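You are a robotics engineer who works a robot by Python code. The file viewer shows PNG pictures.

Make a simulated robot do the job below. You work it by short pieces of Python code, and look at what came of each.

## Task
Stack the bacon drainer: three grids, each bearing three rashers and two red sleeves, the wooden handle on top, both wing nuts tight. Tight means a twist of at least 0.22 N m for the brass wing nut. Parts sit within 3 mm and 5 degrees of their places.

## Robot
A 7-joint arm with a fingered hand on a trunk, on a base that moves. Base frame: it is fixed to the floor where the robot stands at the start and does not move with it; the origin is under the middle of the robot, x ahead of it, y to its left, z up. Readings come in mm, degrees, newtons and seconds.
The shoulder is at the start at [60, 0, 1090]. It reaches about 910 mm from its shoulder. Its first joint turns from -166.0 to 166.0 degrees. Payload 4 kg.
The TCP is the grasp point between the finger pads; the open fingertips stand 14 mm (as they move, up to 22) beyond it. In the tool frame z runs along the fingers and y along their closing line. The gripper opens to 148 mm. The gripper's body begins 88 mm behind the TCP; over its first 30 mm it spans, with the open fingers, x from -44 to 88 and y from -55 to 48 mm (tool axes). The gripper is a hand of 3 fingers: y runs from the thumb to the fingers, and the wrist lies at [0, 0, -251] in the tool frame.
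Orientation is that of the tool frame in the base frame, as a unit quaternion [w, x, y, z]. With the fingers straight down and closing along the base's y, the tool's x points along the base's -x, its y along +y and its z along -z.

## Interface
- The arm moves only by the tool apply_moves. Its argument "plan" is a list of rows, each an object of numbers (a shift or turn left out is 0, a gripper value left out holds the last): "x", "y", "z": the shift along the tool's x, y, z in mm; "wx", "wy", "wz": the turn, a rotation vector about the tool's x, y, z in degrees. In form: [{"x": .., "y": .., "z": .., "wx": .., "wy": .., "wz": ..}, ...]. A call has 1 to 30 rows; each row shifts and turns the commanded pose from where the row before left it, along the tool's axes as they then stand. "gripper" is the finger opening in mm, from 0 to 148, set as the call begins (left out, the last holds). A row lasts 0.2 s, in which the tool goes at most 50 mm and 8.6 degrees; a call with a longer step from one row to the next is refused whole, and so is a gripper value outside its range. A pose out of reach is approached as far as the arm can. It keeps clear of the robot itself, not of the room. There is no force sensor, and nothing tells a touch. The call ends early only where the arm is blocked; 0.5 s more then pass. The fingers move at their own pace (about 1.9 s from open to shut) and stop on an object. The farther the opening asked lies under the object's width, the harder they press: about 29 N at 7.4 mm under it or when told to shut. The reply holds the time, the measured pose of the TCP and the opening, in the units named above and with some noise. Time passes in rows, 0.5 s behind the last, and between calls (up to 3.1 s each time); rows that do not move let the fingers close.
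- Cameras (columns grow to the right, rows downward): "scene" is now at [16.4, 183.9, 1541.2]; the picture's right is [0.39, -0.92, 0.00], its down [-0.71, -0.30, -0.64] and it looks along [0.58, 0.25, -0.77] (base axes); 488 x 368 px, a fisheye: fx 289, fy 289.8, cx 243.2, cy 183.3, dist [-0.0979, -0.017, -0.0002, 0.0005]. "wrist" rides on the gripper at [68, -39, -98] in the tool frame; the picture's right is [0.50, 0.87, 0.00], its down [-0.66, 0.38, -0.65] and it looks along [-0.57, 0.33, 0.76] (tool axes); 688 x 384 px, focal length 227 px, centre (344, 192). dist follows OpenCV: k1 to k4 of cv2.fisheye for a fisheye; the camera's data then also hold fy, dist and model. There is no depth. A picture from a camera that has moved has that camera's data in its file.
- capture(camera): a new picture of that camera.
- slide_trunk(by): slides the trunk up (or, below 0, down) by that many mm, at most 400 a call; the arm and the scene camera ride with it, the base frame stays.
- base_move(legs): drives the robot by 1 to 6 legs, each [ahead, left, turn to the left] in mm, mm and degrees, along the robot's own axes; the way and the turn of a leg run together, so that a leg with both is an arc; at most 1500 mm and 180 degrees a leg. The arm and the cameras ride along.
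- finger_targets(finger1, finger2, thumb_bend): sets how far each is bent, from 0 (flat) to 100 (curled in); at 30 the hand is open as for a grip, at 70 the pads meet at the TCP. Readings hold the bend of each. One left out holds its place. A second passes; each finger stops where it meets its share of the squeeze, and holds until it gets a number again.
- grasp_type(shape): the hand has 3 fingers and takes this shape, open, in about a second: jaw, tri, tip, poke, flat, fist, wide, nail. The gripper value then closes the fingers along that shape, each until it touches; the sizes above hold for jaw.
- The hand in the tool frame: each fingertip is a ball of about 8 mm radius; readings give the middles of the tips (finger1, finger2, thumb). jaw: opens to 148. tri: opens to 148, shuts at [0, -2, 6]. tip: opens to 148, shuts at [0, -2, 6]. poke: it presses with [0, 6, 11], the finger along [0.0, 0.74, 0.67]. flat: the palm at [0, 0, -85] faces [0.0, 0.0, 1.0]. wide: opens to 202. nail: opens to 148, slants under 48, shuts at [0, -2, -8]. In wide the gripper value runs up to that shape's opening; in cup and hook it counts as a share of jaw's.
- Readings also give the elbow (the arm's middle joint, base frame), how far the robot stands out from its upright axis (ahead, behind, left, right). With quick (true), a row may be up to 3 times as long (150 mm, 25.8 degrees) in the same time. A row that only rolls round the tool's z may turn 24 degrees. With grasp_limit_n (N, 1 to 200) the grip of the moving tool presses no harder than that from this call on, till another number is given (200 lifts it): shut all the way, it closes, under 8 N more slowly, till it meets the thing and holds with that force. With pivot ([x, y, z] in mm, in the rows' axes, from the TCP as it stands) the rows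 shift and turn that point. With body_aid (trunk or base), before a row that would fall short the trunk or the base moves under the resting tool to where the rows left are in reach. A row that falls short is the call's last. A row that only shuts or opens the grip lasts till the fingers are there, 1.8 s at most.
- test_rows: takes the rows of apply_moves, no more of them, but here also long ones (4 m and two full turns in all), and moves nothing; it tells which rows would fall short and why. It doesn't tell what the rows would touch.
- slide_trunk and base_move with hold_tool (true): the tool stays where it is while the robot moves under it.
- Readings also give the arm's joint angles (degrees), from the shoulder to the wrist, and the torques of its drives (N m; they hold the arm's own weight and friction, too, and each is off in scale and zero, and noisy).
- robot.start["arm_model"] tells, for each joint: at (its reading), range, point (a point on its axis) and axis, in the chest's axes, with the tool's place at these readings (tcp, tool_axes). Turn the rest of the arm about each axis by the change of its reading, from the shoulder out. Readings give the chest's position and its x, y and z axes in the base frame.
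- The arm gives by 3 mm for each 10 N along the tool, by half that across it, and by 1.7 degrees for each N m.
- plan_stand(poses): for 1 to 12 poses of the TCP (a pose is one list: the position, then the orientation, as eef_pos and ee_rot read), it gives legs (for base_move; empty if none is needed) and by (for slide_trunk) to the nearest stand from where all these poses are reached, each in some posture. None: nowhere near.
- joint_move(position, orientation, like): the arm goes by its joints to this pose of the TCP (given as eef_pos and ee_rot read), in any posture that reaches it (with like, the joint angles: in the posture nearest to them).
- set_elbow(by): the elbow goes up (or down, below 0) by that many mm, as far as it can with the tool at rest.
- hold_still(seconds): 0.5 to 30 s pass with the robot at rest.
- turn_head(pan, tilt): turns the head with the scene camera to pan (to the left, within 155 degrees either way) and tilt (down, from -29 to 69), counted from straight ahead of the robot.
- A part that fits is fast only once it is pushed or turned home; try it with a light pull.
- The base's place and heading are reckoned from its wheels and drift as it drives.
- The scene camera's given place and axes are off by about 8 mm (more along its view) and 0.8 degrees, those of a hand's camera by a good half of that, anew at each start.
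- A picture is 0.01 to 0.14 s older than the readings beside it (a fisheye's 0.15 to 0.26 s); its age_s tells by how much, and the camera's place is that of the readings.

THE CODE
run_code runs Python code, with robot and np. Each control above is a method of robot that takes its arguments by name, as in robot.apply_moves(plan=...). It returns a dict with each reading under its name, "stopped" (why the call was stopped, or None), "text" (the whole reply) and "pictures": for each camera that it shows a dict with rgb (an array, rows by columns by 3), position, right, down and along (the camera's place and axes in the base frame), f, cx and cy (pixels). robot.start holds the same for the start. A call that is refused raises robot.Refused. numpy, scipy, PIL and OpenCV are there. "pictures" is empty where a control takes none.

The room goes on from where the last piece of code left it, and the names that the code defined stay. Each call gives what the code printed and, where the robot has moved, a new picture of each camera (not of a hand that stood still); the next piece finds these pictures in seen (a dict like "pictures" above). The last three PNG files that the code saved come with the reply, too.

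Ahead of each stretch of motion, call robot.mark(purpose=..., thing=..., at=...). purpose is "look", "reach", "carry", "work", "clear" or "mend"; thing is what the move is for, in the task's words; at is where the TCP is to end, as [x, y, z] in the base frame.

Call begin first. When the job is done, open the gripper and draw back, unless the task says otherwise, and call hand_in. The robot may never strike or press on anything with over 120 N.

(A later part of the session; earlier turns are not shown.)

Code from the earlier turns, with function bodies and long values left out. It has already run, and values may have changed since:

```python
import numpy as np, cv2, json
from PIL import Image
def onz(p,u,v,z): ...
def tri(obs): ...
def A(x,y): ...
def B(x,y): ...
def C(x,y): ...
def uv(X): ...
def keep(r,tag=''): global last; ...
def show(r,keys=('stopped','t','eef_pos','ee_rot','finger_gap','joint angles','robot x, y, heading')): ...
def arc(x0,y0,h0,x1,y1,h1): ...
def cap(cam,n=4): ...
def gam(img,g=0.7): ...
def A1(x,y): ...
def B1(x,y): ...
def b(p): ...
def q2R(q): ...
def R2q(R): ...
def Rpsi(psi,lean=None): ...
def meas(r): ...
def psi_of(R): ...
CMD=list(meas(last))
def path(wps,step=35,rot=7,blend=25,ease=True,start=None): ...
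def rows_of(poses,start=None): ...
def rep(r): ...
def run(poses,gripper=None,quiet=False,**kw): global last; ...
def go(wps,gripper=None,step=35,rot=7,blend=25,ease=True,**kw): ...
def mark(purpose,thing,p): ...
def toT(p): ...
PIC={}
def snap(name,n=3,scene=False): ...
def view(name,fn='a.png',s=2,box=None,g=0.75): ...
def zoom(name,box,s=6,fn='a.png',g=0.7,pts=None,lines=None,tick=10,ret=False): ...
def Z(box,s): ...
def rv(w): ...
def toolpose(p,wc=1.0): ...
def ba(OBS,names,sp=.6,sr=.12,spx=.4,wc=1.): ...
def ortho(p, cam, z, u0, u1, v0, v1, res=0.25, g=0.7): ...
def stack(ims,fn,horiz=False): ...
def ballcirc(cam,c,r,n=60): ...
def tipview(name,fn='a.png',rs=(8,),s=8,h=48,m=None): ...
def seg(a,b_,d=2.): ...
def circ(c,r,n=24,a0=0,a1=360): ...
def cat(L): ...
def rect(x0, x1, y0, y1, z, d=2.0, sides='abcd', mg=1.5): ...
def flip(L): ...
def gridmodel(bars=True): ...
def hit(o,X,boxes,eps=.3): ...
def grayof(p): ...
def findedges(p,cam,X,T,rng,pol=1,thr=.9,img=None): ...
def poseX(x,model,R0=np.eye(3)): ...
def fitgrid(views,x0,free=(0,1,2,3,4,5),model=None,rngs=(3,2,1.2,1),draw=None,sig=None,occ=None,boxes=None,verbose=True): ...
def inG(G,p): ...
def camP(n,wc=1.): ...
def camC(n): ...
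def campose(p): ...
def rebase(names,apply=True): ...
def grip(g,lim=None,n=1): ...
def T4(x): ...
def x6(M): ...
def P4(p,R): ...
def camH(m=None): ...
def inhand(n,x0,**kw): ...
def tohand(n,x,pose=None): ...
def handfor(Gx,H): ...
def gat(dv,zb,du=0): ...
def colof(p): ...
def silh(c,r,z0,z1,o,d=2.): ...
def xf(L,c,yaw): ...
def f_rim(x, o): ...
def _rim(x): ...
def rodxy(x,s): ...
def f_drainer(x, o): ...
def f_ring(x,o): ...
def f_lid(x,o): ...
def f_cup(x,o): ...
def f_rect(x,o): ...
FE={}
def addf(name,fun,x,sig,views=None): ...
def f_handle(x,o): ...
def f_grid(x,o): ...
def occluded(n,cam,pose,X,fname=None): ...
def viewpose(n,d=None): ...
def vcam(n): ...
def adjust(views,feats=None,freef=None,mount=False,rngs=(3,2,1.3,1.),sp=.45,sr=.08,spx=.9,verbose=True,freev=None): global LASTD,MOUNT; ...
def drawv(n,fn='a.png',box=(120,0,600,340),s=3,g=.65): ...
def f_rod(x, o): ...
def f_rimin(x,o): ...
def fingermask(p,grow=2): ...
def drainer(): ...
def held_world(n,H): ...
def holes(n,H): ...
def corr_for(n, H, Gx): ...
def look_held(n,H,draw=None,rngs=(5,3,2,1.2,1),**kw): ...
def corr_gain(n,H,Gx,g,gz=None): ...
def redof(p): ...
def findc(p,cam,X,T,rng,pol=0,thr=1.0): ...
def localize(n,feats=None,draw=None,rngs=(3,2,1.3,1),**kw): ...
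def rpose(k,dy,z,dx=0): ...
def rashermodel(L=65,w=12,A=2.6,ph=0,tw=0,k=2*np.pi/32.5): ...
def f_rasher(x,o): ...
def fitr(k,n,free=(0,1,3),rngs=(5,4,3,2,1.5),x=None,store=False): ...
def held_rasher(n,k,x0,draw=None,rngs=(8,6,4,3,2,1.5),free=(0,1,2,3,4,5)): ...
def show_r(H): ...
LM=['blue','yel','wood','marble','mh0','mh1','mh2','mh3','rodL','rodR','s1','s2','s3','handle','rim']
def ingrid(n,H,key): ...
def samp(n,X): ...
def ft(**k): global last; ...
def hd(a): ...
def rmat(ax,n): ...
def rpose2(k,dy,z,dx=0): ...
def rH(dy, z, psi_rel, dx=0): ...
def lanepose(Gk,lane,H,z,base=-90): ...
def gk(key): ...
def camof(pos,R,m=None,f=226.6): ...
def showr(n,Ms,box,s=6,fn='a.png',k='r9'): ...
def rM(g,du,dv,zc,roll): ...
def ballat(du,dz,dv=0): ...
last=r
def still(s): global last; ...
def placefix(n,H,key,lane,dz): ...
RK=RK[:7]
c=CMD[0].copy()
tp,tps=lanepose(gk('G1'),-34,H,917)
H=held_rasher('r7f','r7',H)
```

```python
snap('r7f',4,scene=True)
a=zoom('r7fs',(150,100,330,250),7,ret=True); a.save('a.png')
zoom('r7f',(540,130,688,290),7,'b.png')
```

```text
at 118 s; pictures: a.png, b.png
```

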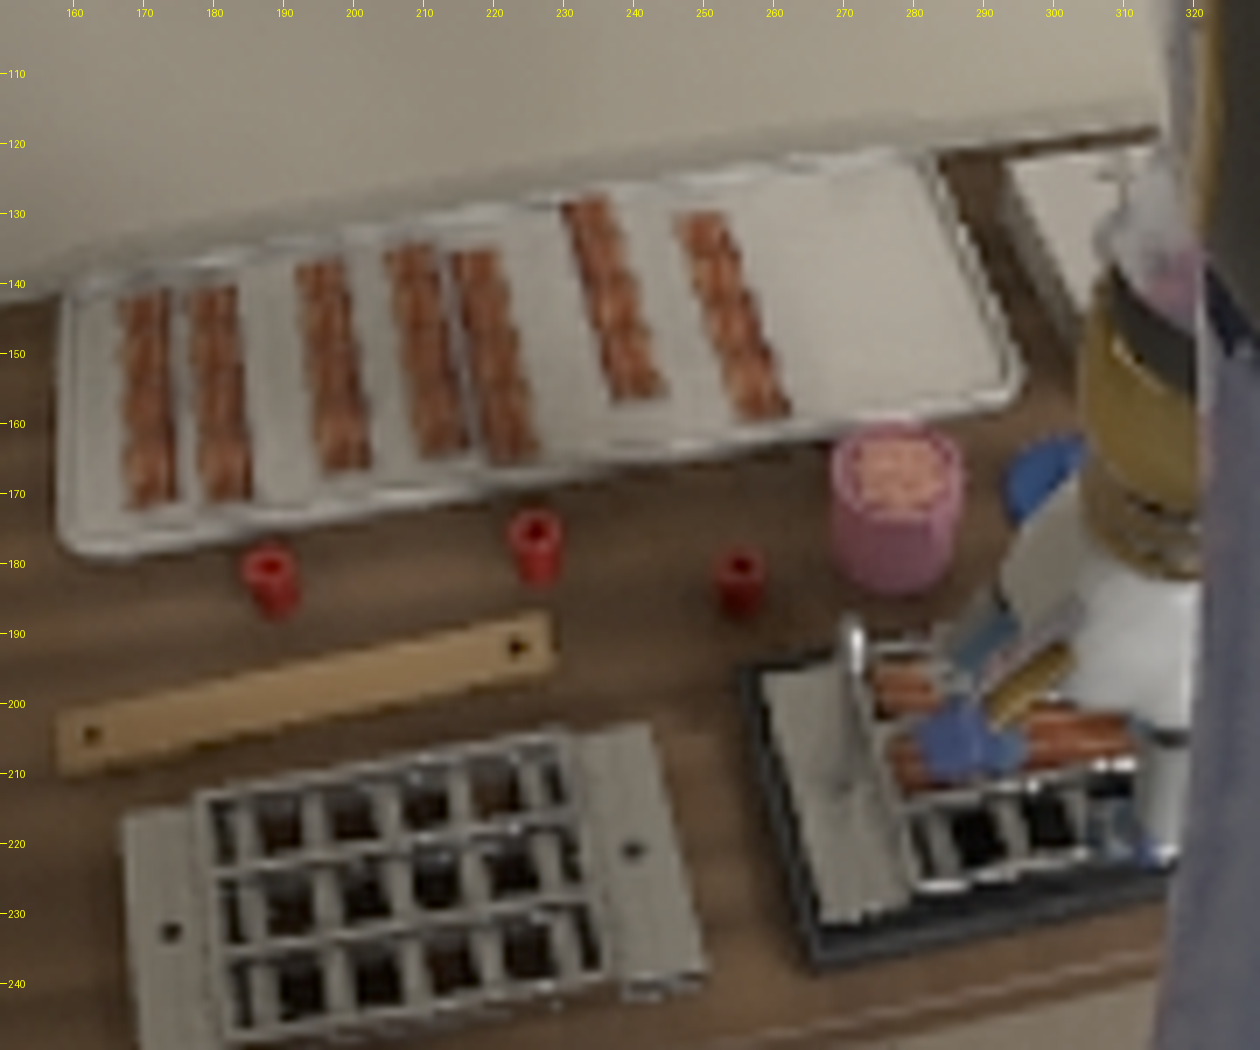

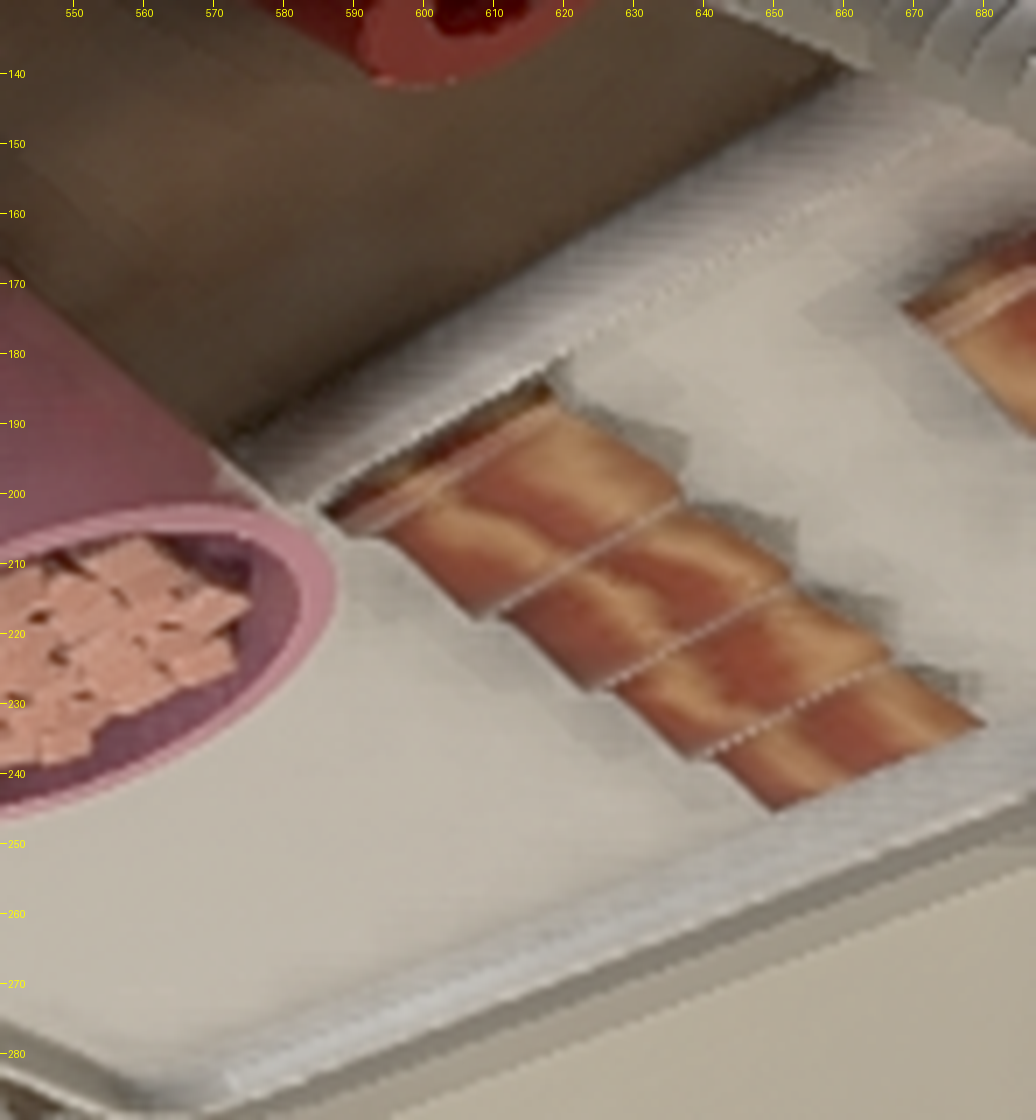

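```python
for n in PIC:
    p=PIC[n]
    if 'tcp' in p and n[0] in 'rmnk': print(n,np.round(p['tcp'],1),'cmd',np.round(p['cmd'][0],1),'psi %.0f'%psi_of(p['R']),p['tips'].tolist())
ims=[zoom(n,(230,20,470,260),2,ret=True,tick=0) for n in ['k1','k2','k3','k4','k5','k6']]
ims2=[zoom(n,(230,20,470,260),2,ret=True,tick=0) for n in ['k70','k72','k8','k9','k91','k10']]
W=Image.new('RGB',(480*3,480*2))
for i,im in enumerate(ims): W.paste(im,(480*(i%3),480*(i//3)))
W.save('a.png')
W=Image.new('RGB',(480*3,480*2))
for i,im in enumerate(ims2): W.paste(im,(480*(i%3),480*(i//3)))
W.save('b.png')
```

```text
r9a [842.7 331.5 901.1] cmd [842.9 332.  902. ] psi 89 [[26.8, 15.2, 5.3], [-27.0, 15.0, 6.1], [-0.1, -30.8, 6.0]]
r9b [844.9 331.6 878.1] cmd [843.7 332.  874.5] psi 89 [[25.9, 14.9, 6.0], [-27.0, 15.0, 6.1], [-0.1, -30.8, 6.0]]
r9c [844.6 331.4 879. ] cmd [843.7 331.5 877.5] psi 89 [[21.1, 11.6, 6.6], [-20.7, 12.1, 6.3], [-0.6, -26.7, 5.9]]
r9d [844.3 330.8 910.4] cmd [843.7 331.5 909.5] psi 89 [[7.7, 5.2, 7.1], [-6.8, 5.2, 7.5], [-0.2, -29.0, 6.6]]
r9e [805.4 333.4 947. ] cmd [805. 334. 945.] psi 68 [[6.4, 5.3, 6.5], [-4.3, 5.8, 5.6], [-0.2, -29.0, 6.6]]
r9f [625.7 337.9 922.9] cmd [623.5 336.8 922. ] psi -2 [[7.3, 1.9, 7.4], [-6.5, 3.7, 6.7], [-0.1, -17.3, 6.2]]
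m1 [662.2 306.8 908.4] cmd [661.5 306.  908. ] psi 66 [[18.0, 10.6, 6.1], [-18.1, 9.5, 5.9], [0.1, -19.9, 6.0]]
m2 [661.6 302.3 887.3] cmd [660.9 302.3 885. ] psi 65 [[14.4, 10.3, 5.8], [-18.1, 9.5, 5.9], [0.1, -19.9, 6.0]]
m3 [661.7 302.3 887.4] cmd [660.9 302.3 885. ] psi 65 [[14.4, 10.3, 5.8], [-11.9, 6.9, 6.0], [0.1, -19.9, 6.0]]
m4 [662.3 303.9 931. ] cmd [661.9 302.3 930. ] psi 65 [[19.8, 10.0, 6.5], [-8.6, 6.0, 5.8], [-0.2, -20.8, 5.7]]
m5 [811.9 310.3 906. ] cmd [810.5 310.5 905. ] psi -36 [[19.8, 10.0, 6.5], [-8.6, 6.0, 5.8], [-0.2, -20.8, 5.7]]
m6 [810.4 310.9 890.2] cmd [809.8 310.5 888.3] psi -36 [[19.8, 10.0, 6.5], [-8.6, 6.0, 5.8], [-0.2, -20.8, 5.7]]
m7 [810.5 311.2 890.2] cmd [809.8 310.5 888.3] psi -36 [[32.9, 19.0, 9.9], [-9.4, 5.1, 6.2], [0.5, -41.2, 9.1]]
m8 [809.3 322.  890.3] cmd [809.8 321.5 888.3] psi -36 [[44.4, 25.9, 9.1], [-9.4, 5.1, 6.2], [0.0, -66.7, 8.2]]
m9 [847.6 332.8 893. ] cmd [847.1 332.4 892. ] psi -34 [[25.8, 14.1, 5.8], [-20.7, 12.0, 4.8], [0.2, -26.5, 4.9]]
m10 [849.3 331.3 879. ] cmd [846.9 332.2 873.5] psi -33 [[24.2, 14.2, 6.2], [-24.6, 14.4, 5.7], [0.9, -28.2, 5.7]]
m11 [847.4 331.5 880.7] cmd [846.9 332.2 877.8] psi -33 [[24.2, 14.2, 6.2], [-21.7, 12.8, 9.0], [0.9, -28.2, 5.7]]
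m12 [847.8 334.1 903.3] cmd [846.9 332.2 901.8] psi -34 [[24.2, 14.2, 6.2], [-21.7, 12.8, 9.0], [-0.2, -28.6, 6.2]]
m13 [608.4 339.3 918.8] cmd [607.3 338.9 918. ] psi 57 [[24.7, 15.5, 6.1], [-19.6, 12.1, 9.3], [-0.2, -28.6, 6.2]]
n1 [658.5 321.9 902.2] cmd [658. 321. 900.] psi 60 [[17.1, 9.6, 5.9], [-19.0, 10.0, 5.6], [0.1, -19.7, 5.2]]
n2 [661.4 320.4 888.7] cmd [661.5 320.6 886. ] psi 60 [[17.1, 9.6, 5.9], [-17.4, 11.3, 5.6], [0.1, -19.7, 5.2]]
n3 [661.6 320.5 888.4] cmd [661.5 320.6 886. ] psi 60 [[17.1, 9.6, 5.9], [-9.7, 6.2, 2.7], [0.1, -19.7, 5.2]]
n4 [661.8 320.2 929.3] cmd [661.5 320.6 928. ] psi 60 [[17.4, 8.7, 6.3], [-9.8, 5.1, 3.5], [0.4, -20.8, 6.0]]
n5 [611.2 320.1 919.1] cmd [610.  317.8 917.8] psi 60 [[17.4, 8.7, 6.3], [-9.8, 5.1, 3.5], [0.4, -20.8, 6.0]]
n6 [593.9 319.1 935.3] cmd [592.7 318.9 934.5] psi 59 [[18.0, 10.2, 5.7], [-12.2, 7.5, 6.3], [0.5, -20.0, 5.7]]
n7 [613.2 337.2 910.8] cmd [611.4 336.6 910.4] psi 59 [[18.0, 10.2, 5.7], [-12.2, 7.5, 6.3], [0.5, -20.0, 5.7]]
k0 [760.6 361.5 947.2] cmd [760. 360. 945.] psi 80 [[68.8, 39.9, 7.1], [-68.1, 39.9, 6.6], [0.0, -79.1, 7.5]]
k1 [846.8 374.7 901.7] cmd [845.6 374.9 900. ] psi 89 [[25.1, 14.4, -7.9], [-26.3, 14.5, -7.9], [-0.2, -33.4, -2.3]]
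k2 [846.8 375.3 882. ] cmd [845.6 375.2 880. ] psi 89 [[26.7, 15.7, -8.4], [-26.5, 16.5, -7.9], [-0.3, -31.2, -8.6]]
k3 [845.6 372.9 864.9] cmd [844.7 370.7 863.5] psi 89 [[26.7, 15.7, -8.4], [-26.5, 16.5, -7.9], [-0.3, -31.2, -8.6]]
k4 [845.  370.5 863.7] cmd [844.7 368.7 859.5] psi 89 [[26.8, 15.4, -8.7], [-25.6, 16.1, -8.3], [-0.3, -31.2, -8.6]]
k5 [845.4 369.2 863.8] cmd [844.7 368.7 861. ] psi 89 [[21.9, 13.4, -7.8], [-22.1, 12.6, -7.9], [-0.3, -25.6, -8.7]]
k6 [844.9 370.5 878.8] cmd [844.7 368.7 877. ] psi 89 [[18.1, 11.7, -9.7], [-17.4, 11.8, -9.8], [-0.3, -25.6, -8.7]]
k70 [844.8 370.6 878.6] cmd [844.7 368.7 877. ] psi 89 [[17.0, 12.1, -8.1], [-16.9, 12.0, -9.3], [-0.3, -25.6, -8.7]]
k71 [844.8 370.5 878.6] cmd [844.7 368.7 877. ] psi 89 [[17.0, 12.1, -8.1], [-16.9, 12.0, -9.3], [-0.3, -25.6, -8.7]]
k72 [844.8 370.6 878.6] cmd [844.7 368.7 877. ] psi 89 [[17.0, 12.1, -8.1], [-16.9, 12.0, -9.3], [-0.3, -25.6, -8.7]]
k8 [846.  368.4 864. ] cmd [844.7 368.7 860.5] psi 89 [[16.7, 11.8, -9.4], [-16.8, 11.8, -9.6], [-0.3, -25.6, -8.7]]
k9 [845.9 370.4 879.8] cmd [844.7 368.7 878.5] psi 89 [[18.0, 12.1, -8.7], [-17.9, 11.9, -9.1], [-0.3, -25.6, -8.7]]
k90 [846.  370.3 879.3] cmd [844.7 368.7 878.5] psi 89 [[18.0, 12.1, -8.7], [-17.9, 11.9, -9.1], [-0.3, -25.6, -8.7]]
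k91 [845.9 370.4 879.3] cmd [844.7 368.7 878.5] psi 89 [[17.9, 11.8, -7.8], [-17.9, 11.9, -9.1], [-0.3, -25.6, -8.7]]
k10 [584.5 338.3 904.2] cmd [584.1 338.4 902. ] psi -0 [[17.5, 11.7, -9.1], [-17.4, 12.4, -8.6], [-0.5, -24.6, -7.2]]
k11 [585.1 337.6 891.6] cmd [585.1 336.2 890.2] psi -2 [[24.8, 15.4, -8.2], [-25.2, 15.2, -7.9], [0.4, -30.0, -8.2]]
r7a [846.4 418.  904.9] cmd [846.5 418.  903. ] psi 89 [[27.6, 16.0, 6.5], [-27.6, 16.2, 7.1], [-0.2, -35.8, 6.9]]
r7b [846.4 418.  904.9] cmd [846.5 418.  903. ] psi 89 [[27.6, 16.0, 6.5], [-27.6, 16.2, 7.1], [-0.2, -35.8, 6.9]]
r7c [846.6 412.2 878.6] cmd [846.3 411.7 877.6] psi 89 [[27.6, 16.0, 6.5], [-27.6, 16.2, 7.1], [-0.2, -35.8, 6.9]]
r7d [846.5 412.2 878.9] cmd [846.3 411.7 877.6] psi 89 [[26.4, 16.8, 6.9], [-27.6, 16.2, 7.1], [0.2, -23.1, 6.2]]
r7e [846.9 412.2 907.7] cmd [846.3 411.7 907.6] psi 89 [[26.4, 16.8, 6.9], [-28.6, 15.8, 5.9], [0.2, -23.1, 6.2]]
r7f [545.4 339.9 918.6] cmd [545.8 339.5 917. ] psi -1 [[27.5, 15.3, 6.1], [-27.8, 16.3, 6.4], [-0.3, -21.3, 5.8]]
at 118 s; pictures: a.png, b.png
```

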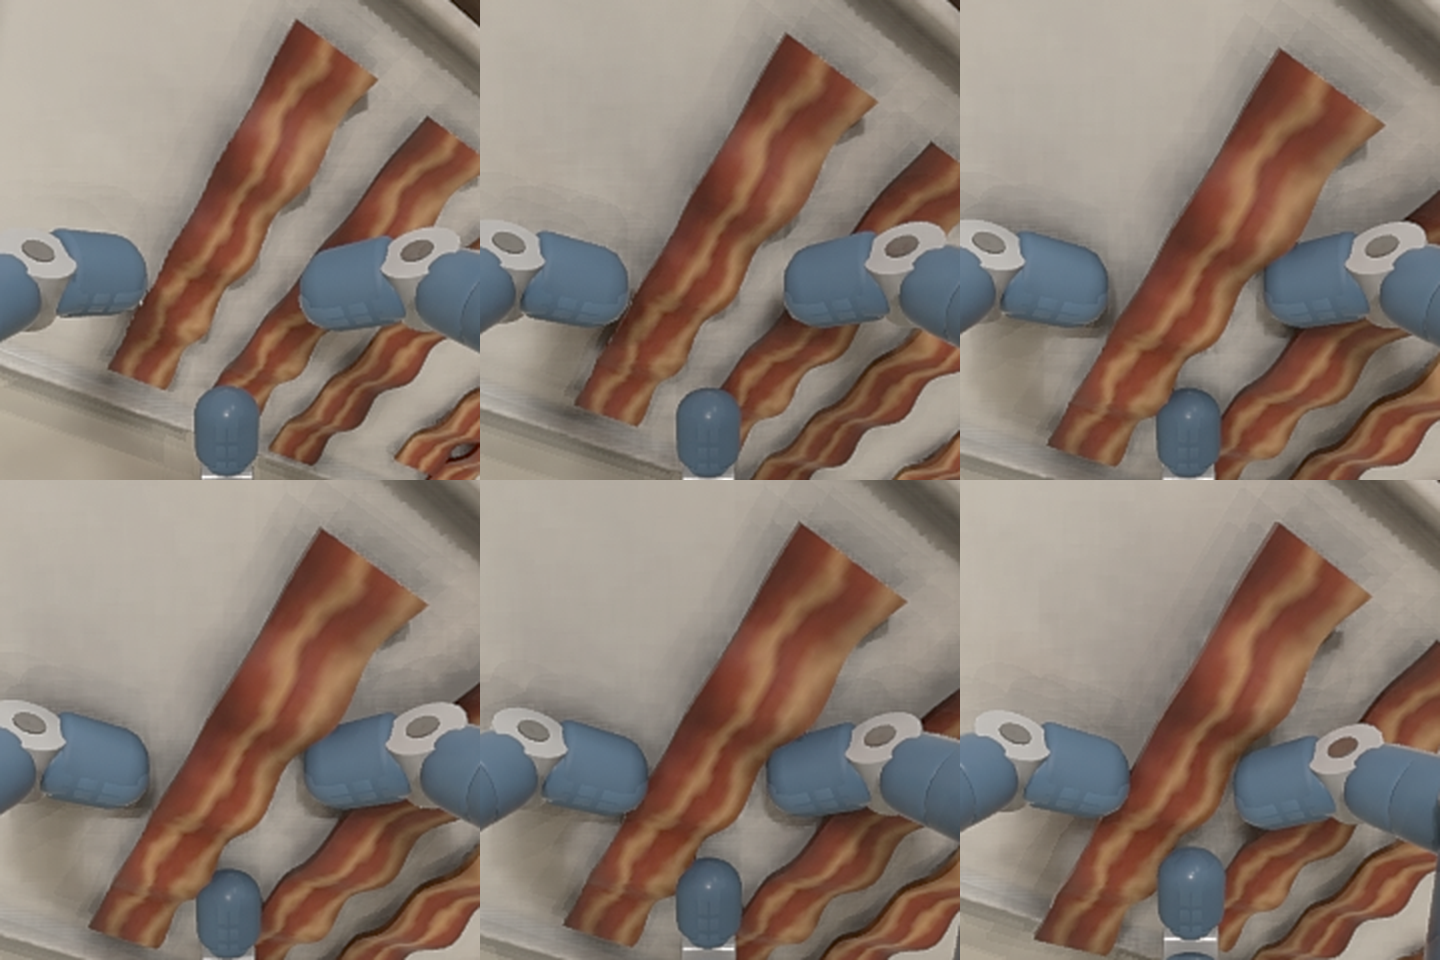

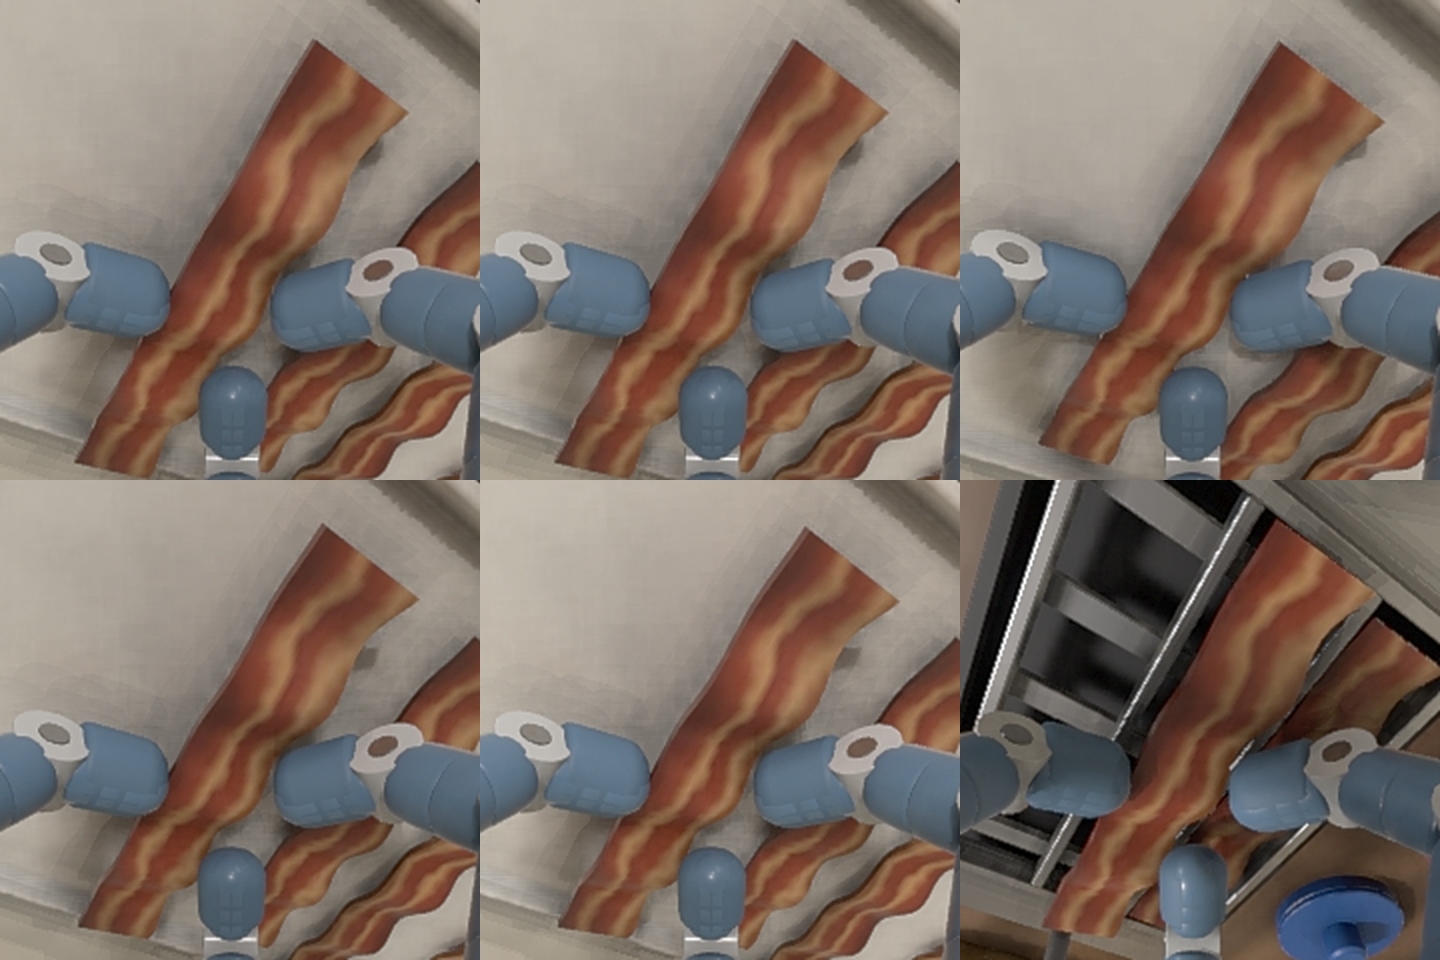

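```python
FE['r8x']=dict(FE['r7'])
for n in ['k4','k5','k6','k70','k72','k8','k9','k91','k10']:
    print(n,end=' '); Hk=held_rasher(n,'r7',rH(-6,4.5,0)); show_r(Hk)
del FE['r8x']
FE['G1']['views']=None
localize('r7f',feats=LM+['pink','G1'])
cam=vcam('r7f')
for q in [(590,205),(619,187),(650,245),(680,232)]: print(np.round(onz(cam,*q,870),1))
s=PIC['r7fs']
for q in [(246,130.5),(252.5,130),(255.5,159.5),(262,158.5),(229.5,128.5),(236,127.5),(237.5,157),(244,156)]: print(np.round(onz(s,*q,870),1))
```

```text
k4 rasher in hand [-3.72, -0.49, 2.35, 0.74, -4.82, -89.75] n 91 med 0.32
yaw -89.9 pitch 2.6 roll 3.5
k5 rasher in hand [-5.36, 0.02, 4.03, 1.76, -3.38, -90.01] n 75 med 0.24
yaw -90.1 pitch 1.0 roll 3.3
k6 rasher in hand [-5.62, -0.23, 1.56, -8.68, -3.74, -91.49] n 82 med 0.27
yaw -91.5 pitch 7.9 roll -3.0
k70 rasher in hand [-5.51, 0.05, 1.25, -9.81, -4.95, -91.09] n 80 med 0.26
yaw -91.1 pitch 9.4 roll -3.0
k72 rasher in hand [-5.48, 0.06, 1.15, -9.79, -5.14, -91.1] n 80 med 0.28
yaw -91.1 pitch 9.5 roll -2.8
k8 rasher in hand [-6.37, -0.07, 4.05, 1.24, -2.64, -90.67] n 74 med 0.27
yaw -90.7 pitch 0.9 roll 2.5
k9 rasher in hand [-6.04, -0.26, 2.28, -6.82, 4.46, -91.08] n 71 med 0.16
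yaw -91.1 pitch 1.6 roll -7.1
k91 rasher in hand [-5.94, -0.44, 2.45, -7.22, 5.34, -91.0] n 72 med 0.21
yaw -91.1 pitch 1.3 roll -8.0
k10 rasher in hand [-6.45, 0.33, 1.36, -3.87, 0.36, -89.88] n 69 med 0.29
yaw -89.9 pitch 2.2 roll -2.7
r7f [-0.64, 0.59, -0.17, -0.0, 0.05, -0.08] sd [0.07, 0.05, 0.13] vs cmd [-0.8  1.   1.2] [-0.04, 0.05, 0.08] n 789
[777.5 391.3 870. ]
[775.6 414.9 870. ]
[904.  390.3 870. ]
[903.4 415.4 870. ]
[874.6 410.9 870. ]
[872.5 389.5 870. ]
[748.  410.3 870. ]
[747.8 390.2 870. ]
[895.7 461.9 870. ]
[895.6 440.  870. ]
[769.  460.9 870. ]
[768.7 440.9 870. ]
at 118 s; pictures: none, as the robot has not moved
```

```python
import linecache
FE['r7']['x'][:4]=[840,403,868.4,-.2]
print(fitr('r7','r7f',rngs=(4,3,2,1.5))[:4])
p,ps_=rpose('r7',6,898)
mark('mend','rasher',rpose('r7',6,863)[0])
go([((560,339,938),None),((655,345,946),6),((790,396,944),68),(p,ps_)],gripper=46,step=40,rot=8,grasp_limit_n=12)
print(last['shape'],last['fingertips'])
snap('r7g',3); localize('r7g',feats=LM+['pink']+RK[:6])
print(fitr('r7','r7g',rngs=(8,6,4,3,2,1.5),store=True)[:4]); drawv('r7g','a.png')
```

```text
[835.6 403.  868.4  -0.3]
t 121.7 stop None pos [841.2 409.9 899.4] err [1.2 0.9 1.4] psi 89.8 rerr [0.0, 0.0, -0.04] gap 47.5 q [-4.2, 50.3, -10.2, 69.7, 9.0, 60.7, -96.9]
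nail [[27.3, 15.9, -7.6], [-26.7, 15.2, -8.2], [-0.1, -30.4, -7.9]]
r7g [-0.43, 0.06, -0.09, -0.06, 0.01, 0.03] sd [0.15, 0.2, 0.21] vs cmd [0.1 0.1 1. ] [-0.08, 0.02, -0.01] n 174
[836.1 403.6 868.4  -0.1]
at 122 s; pictures: scene, wrist, a.png
```

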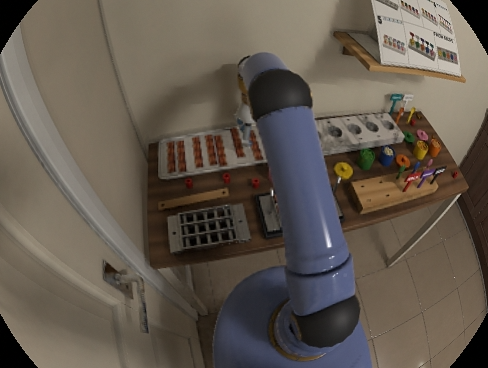

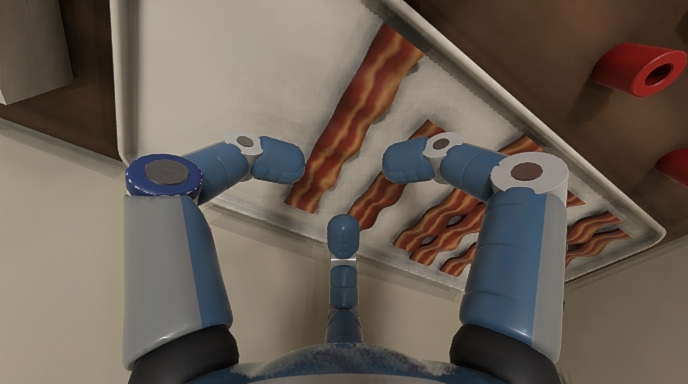

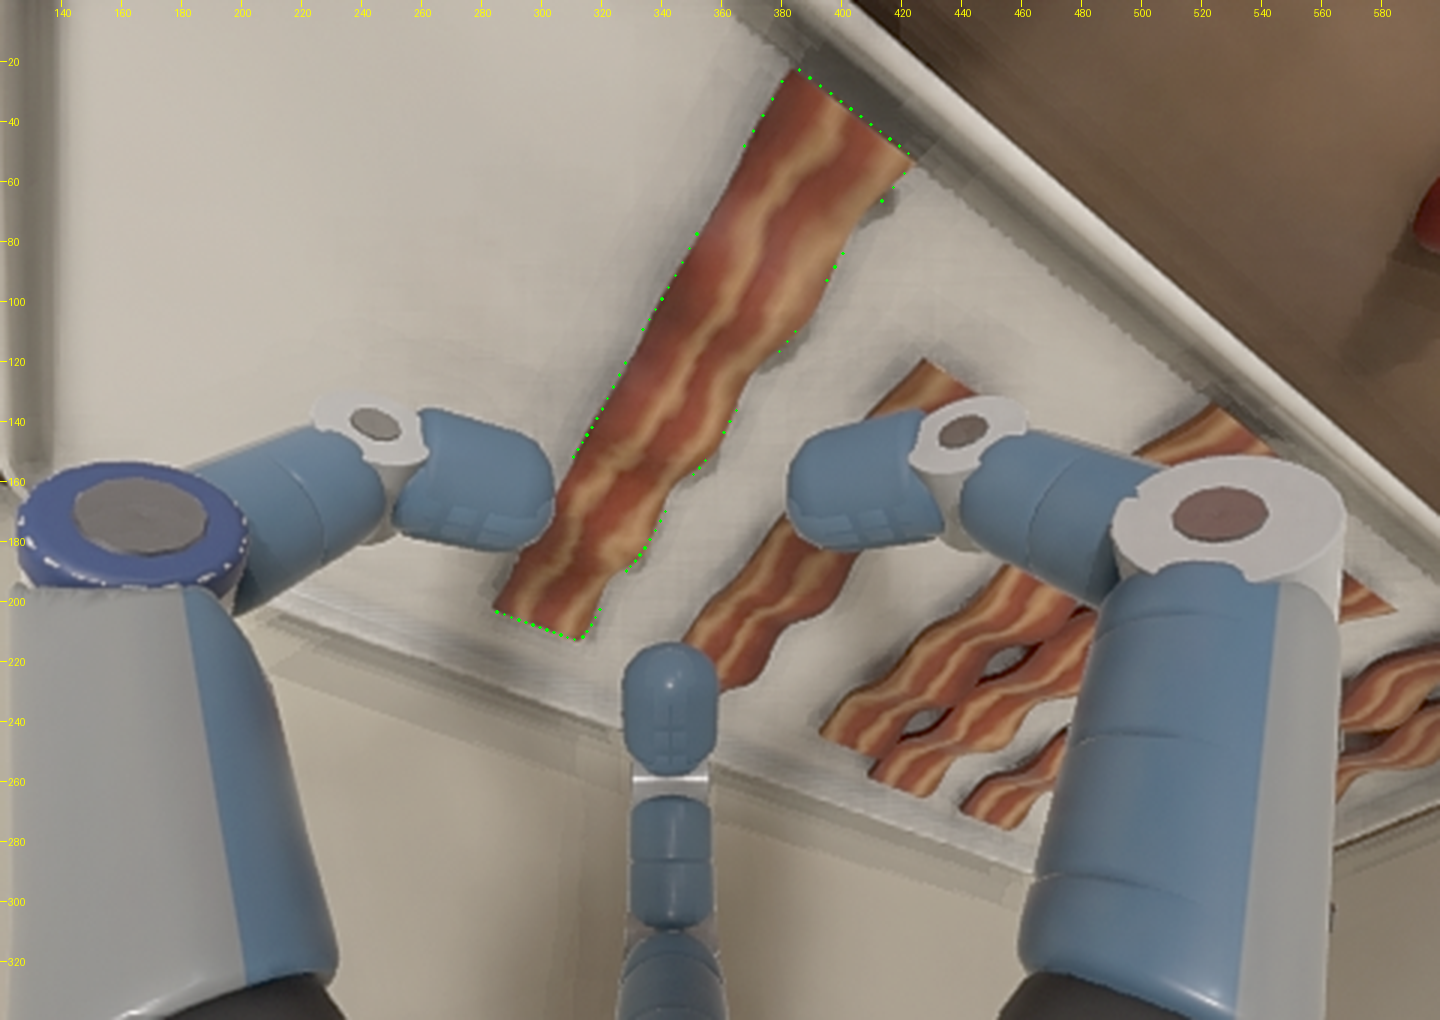

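```python
p,ps_=rpose('r7',7,863.0); R_=Rpsi(ps_)
mark('reach','rasher',p)
r=run([(p+[1.5,0,26],R_),(p+[.3,0,13],R_),(p+[0,0,4],R_),(p,R_)]); print(r['fingertips'],r['joint torques'])
r=run([(p,R_)]*3,gripper=0,grasp_limit_n=3.5); print(r['fingertips'],r['joint torques'])
snap('r7h',3); H=held_rasher('r7h','r7',rH(-6,4.5,0)); show_r(H)
zoom('r7h',(230,20,480,280),4,'a.png')
```

```text
t 122.9 stop None pos [836.6 411.7 864.2] err [0.5 1.1 1.2] psi 89.8 rerr [-0.02, -0.11, -0.11] gap 47.5 q [-4.0, 52.6, -9.5, 72.0, 9.2, 56.0, -96.9]
[[27.3, 15.9, -7.6], [-26.7, 15.2, -8.2], [-0.1, -30.4, -7.9]] [0.37, -18.38, -0.91, -5.51, 0.01, -0.04, 0.0]
t 124.1 stop None pos [836.6 411.7 864.1] err [0.5 1.1 1.1] psi 89.8 rerr [-0.02, -0.11, -0.11] gap 33.0 q [-4.1, 52.6, -9.5, 72.1, 9.1, 56.0, -96.9]
[[19.7, 12.4, -8.8], [-19.8, 12.1, -8.2], [0.5, -25.8, -8.3]] [0.34, -17.92, -1.11, -6.08, -0.04, 0.02, 0.03]
rasher in hand [-6.4, 0.15, 4.38, 1.74, -3.43, -90.14] n 72 med 0.25
yaw -90.2 pitch 1.1 roll 3.3
at 124 s; pictures: scene, wrist, a.png
```

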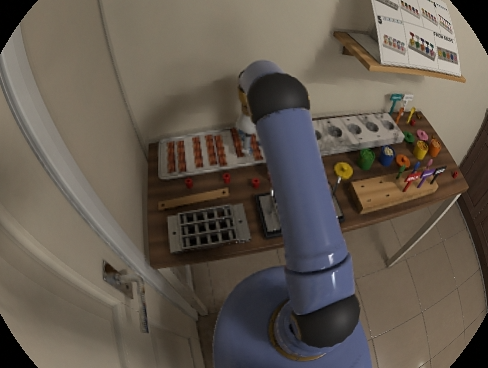

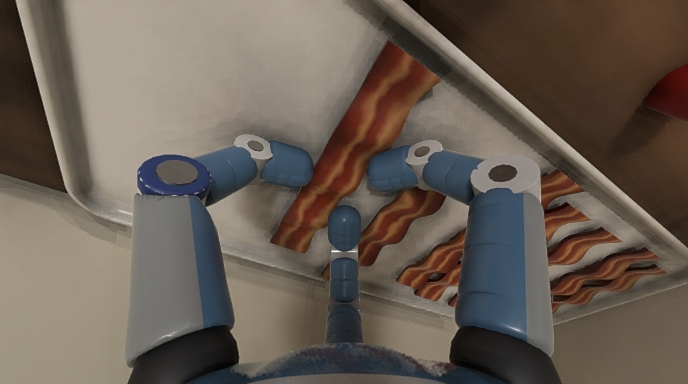

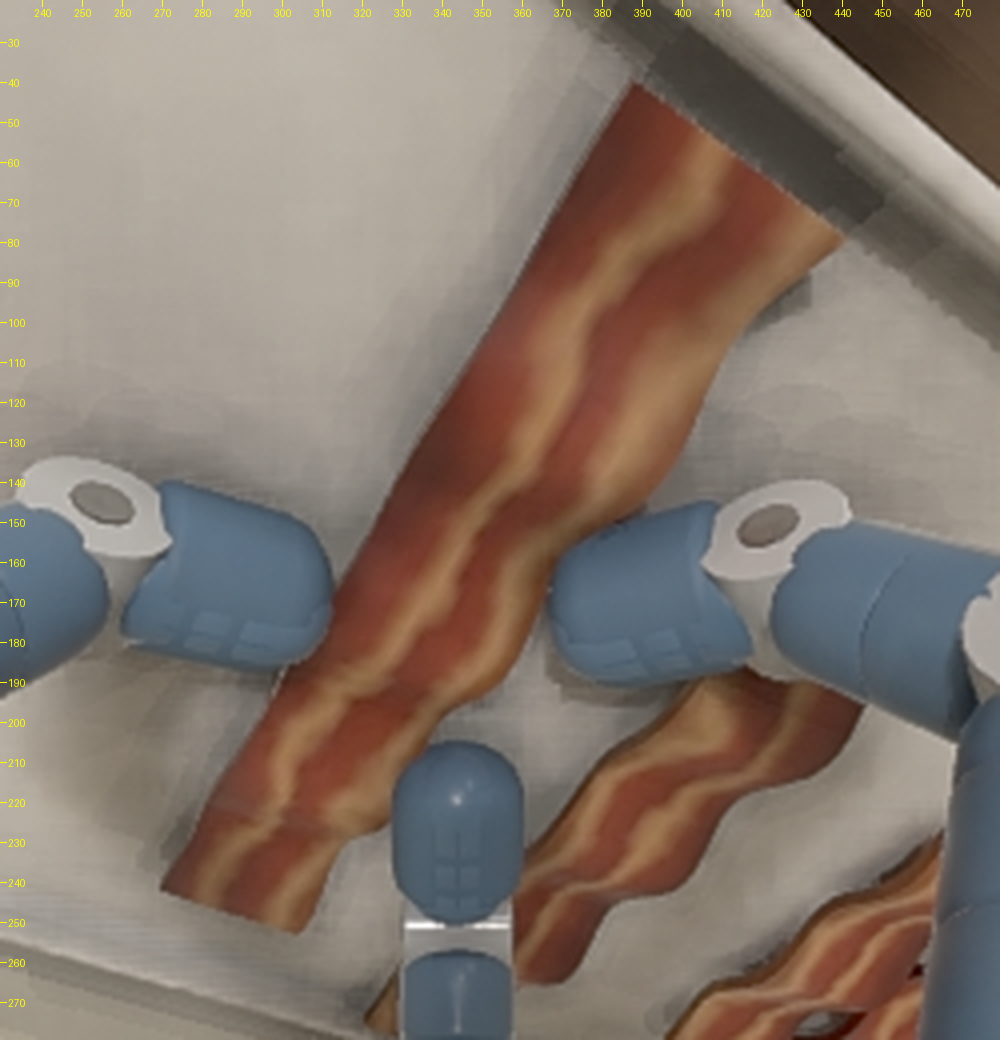

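```python
tp,tps=lanepose(gk('G1'),-34,H,892)
mark('carry','rasher',tp)
c=CMD[0].copy()
r=run([(c+[0,0,dz],R_) for dz in (-2.5,-2.5,3,10,18)]); print(r['fingertips'],r['joint torques'])
snap('r7i',3); H=held_rasher('r7i','r7',H); show_r(H)
zoom('r7i',(230,20,480,280),4,'a.png')
```

```text
t 125.5 stop None pos [836.7 410.7 882.3] err [0.5 0.1 1.3] psi 89.8 rerr [-0.02, -0.11, -0.11] gap 32.2 q [-4.0, 50.9, -9.5, 71.9, 8.7, 57.8, -96.7]
[[19.2, 12.0, -8.3], [-18.4, 11.6, -9.7], [0.5, -25.8, -8.3]] [0.89, -18.61, -1.03, -6.34, -0.05, 0.09, -0.02]
rasher in hand [-6.5, 0.48, 5.61, 3.21, -4.05, -89.9] n 73 med 0.29
yaw -90.0 pitch 0.5 roll 4.6
at 126 s; pictures: scene, wrist, a.png
```

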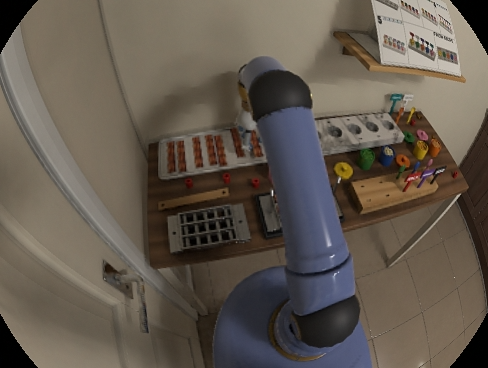

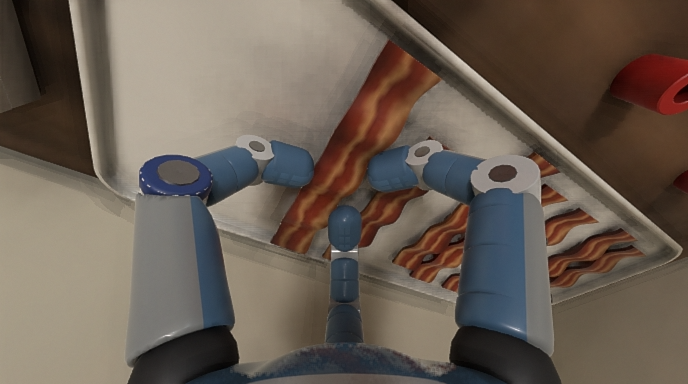

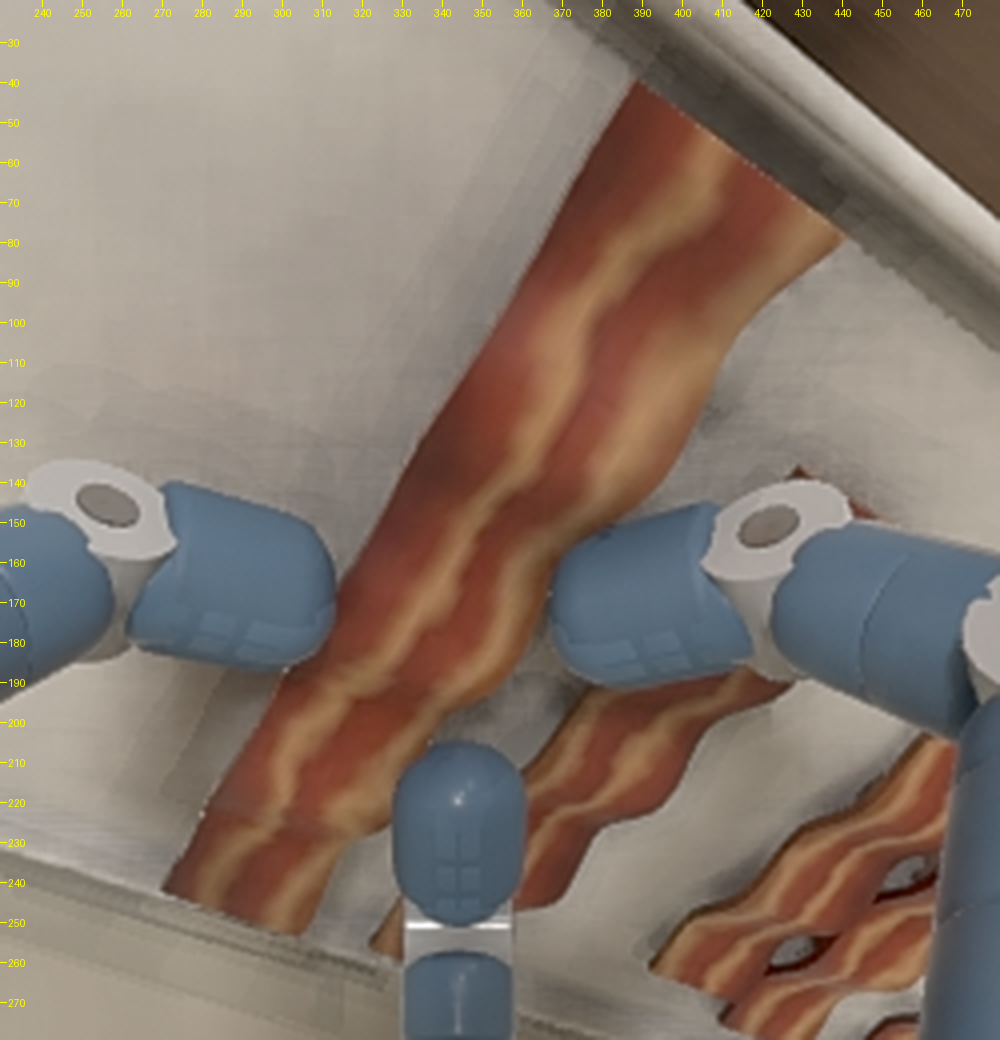

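```python
p,ps_=lanepose(gk('G1'),-34,H,902);print(p,ps_)
r=go([((826,405,915),80),((785,380,930),60),((655,340,930),6),(p+[22,0,20],ps_),(p,ps_)],step=32,rot=8,blend=18); print(r['fingertips']); snap('r7j',3)
H=held_rasher('r7j','r7',H,rngs=(5,3,2,1.5)); show_r(H)
PIC['r7j']['held']=[('rasher',H)]
localize('r7j',feats=LM+['G1']); M=ingrid('r7j',H,'G1'); zoom('r7j',(180,0,520,300),4,'a.png')
```

```text
[550.9 338.1 902. ] -1.4894306199129375
t 129.0 stop None pos [552.3 337.7 903.6] err [ 1.4 -0.3  1.6] psi -1.6 rerr [0.16, -0.03, -0.11] gap 33.1 q [-16.2, 14.6, -36.0, 136.4, 16.1, 32.8, -31.4]
[[19.5, 11.6, -9.2], [-19.9, 11.3, -8.2], [0.5, -25.8, -8.3]]
rasher in hand [-7.77, 0.54, 8.54, 4.48, -3.66, -89.7] n 57 med 0.27
yaw -89.7 pitch -0.5 roll 5.2
r7j [0.61, 0.38, -0.09, -0.04, 0.03, -0.05] sd [0.06, 0.04, 0.12] vs cmd [1.5 0.1 1.1] [0.09, -0.01, -0.1] n 507
in grid [-33.7, 0.2, 31.2] yaw 0.1
at 129 s; pictures: scene, wrist, a.png
```

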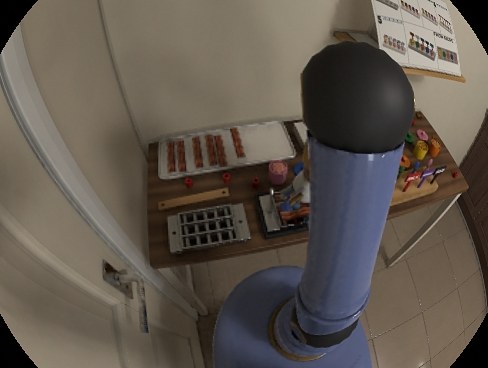

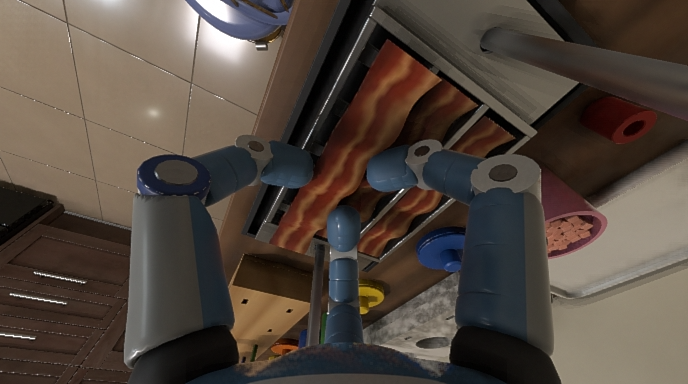

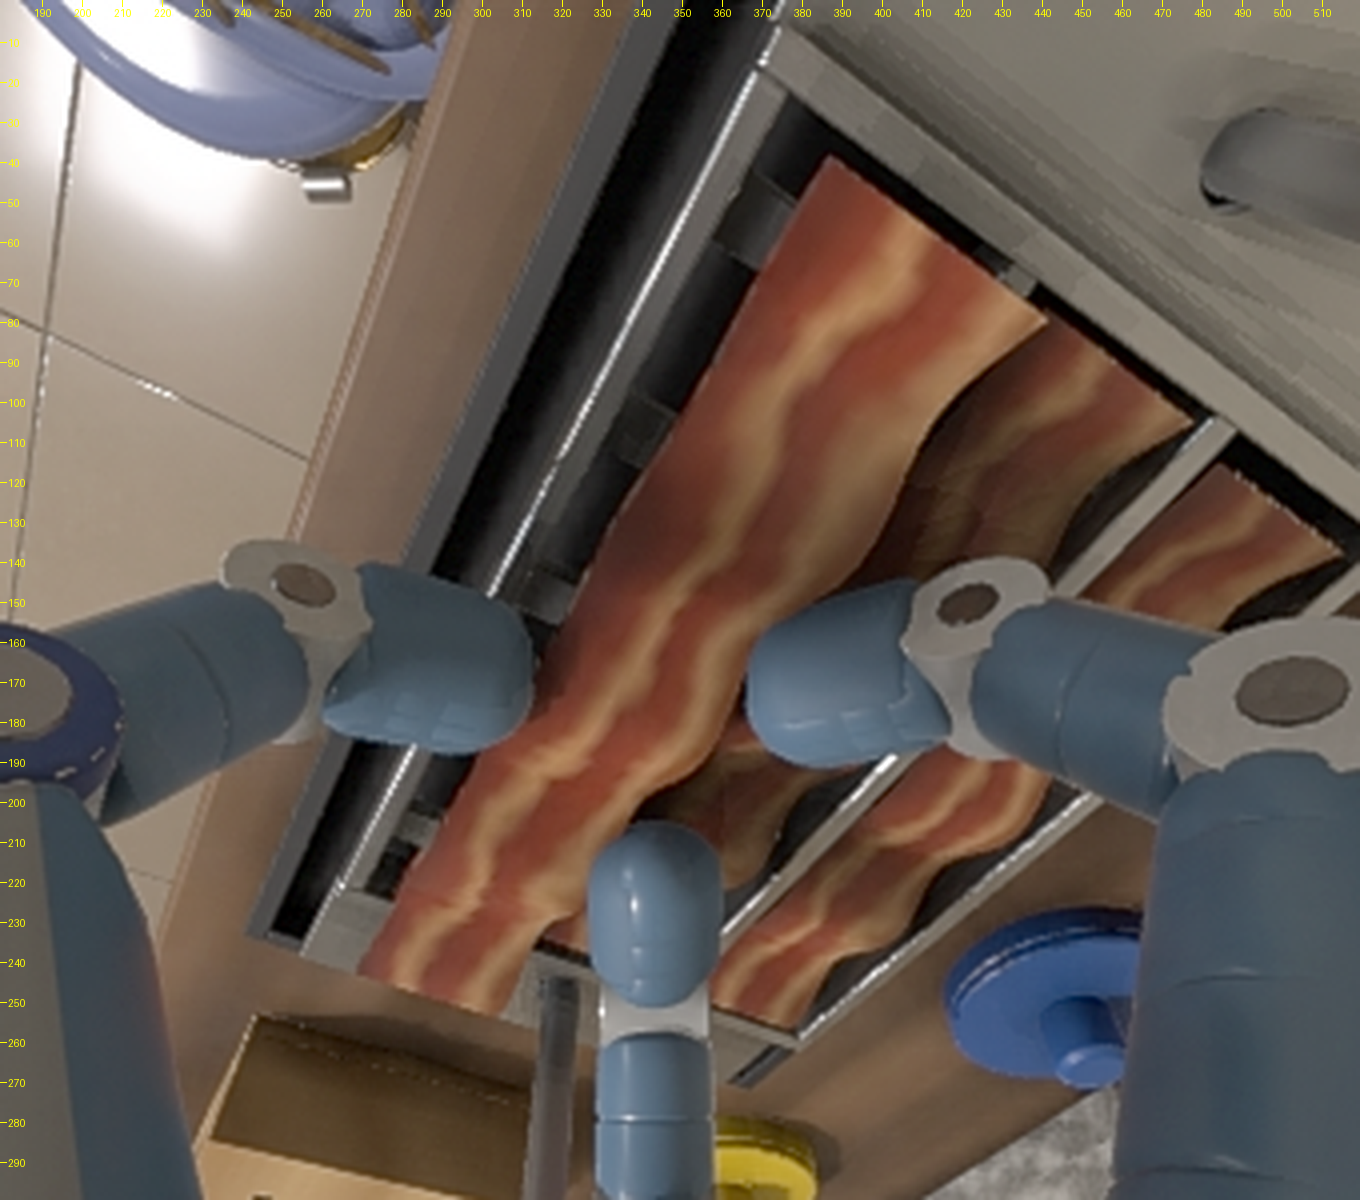

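```python
H=np.array([-6.9,.3,4.5,0,0,-89.9])
def drop_rasher(n,H,key,lane,nm,k):
    g=gk(key)
    p,R_=placefix(n,H,key,lane,g[2]+11.4-viewpose(n)[0][2]-.3); print(p,CMD[0])
    r=go([(p+[0,0,4],R_),(p,R_)],step=6,blend=0); print(r['joint torques'])
    mark('clear','rasher',p+[0,0,30])
    r=grip(44,10); snap(nm,3); localize(nm,feats=LM+[key])
    addf('p1m',f_rasher,[*inG(g,(lane,0,8.3)),g[5]-90,*FE[k]['x'][4:]],[3]*10)
    x=fitr('p1m',nm,(0,1,2,3)); print('in grid',rv([0,0,-g[5]])@(x[:3]-g[:3]),x[3]-g[5]+90); del FE['p1m']
    zoom(nm,(180,0,520,300),4,'a.png')
drop_rasher('r7j',H,'G1',-34,'r7k','r7')
```

```text
[549.8 338.2 890.4] [550.9 338.1 902. ]
t 129.9 stop None pos [551.5 337.6 892.4] err [ 1.7 -0.5  2. ] psi -1.6 rerr [0.1, 0.06, -0.14] gap 33.1 q [-14.6, 16.3, -34.6, 137.0, 18.3, 30.9, -33.5]
[0.12, -8.28, -1.06, -3.82, 0.01, -0.02, 0.01]
t 131.1 stop None pos [551.4 337.8 892.6] err [ 1.6 -0.3  2.2] psi -1.6 rerr [0.1, 0.06, -0.14] gap 46.4 q [-14.7, 16.3, -34.6, 137.1, 18.3, 30.8, -33.5]
tips [[25.5, 15.8, -8.8], [-25.5, 14.3, -8.8], [-0.4, -30.7, -8.7]] [62.0, 63.0, 50.0]
r7k [-0.54, 0.41, 0.26, -0.03, 0.03, -0.05] sd [0.06, 0.05, 0.11] vs cmd [ 1.  -0.1  1.9] [0.08, 0.06, -0.11] n 644
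in grid [-34.3  -0.   10.6] 0.3770692180774802
at 131 s; pictures: scene, wrist, a.png
```

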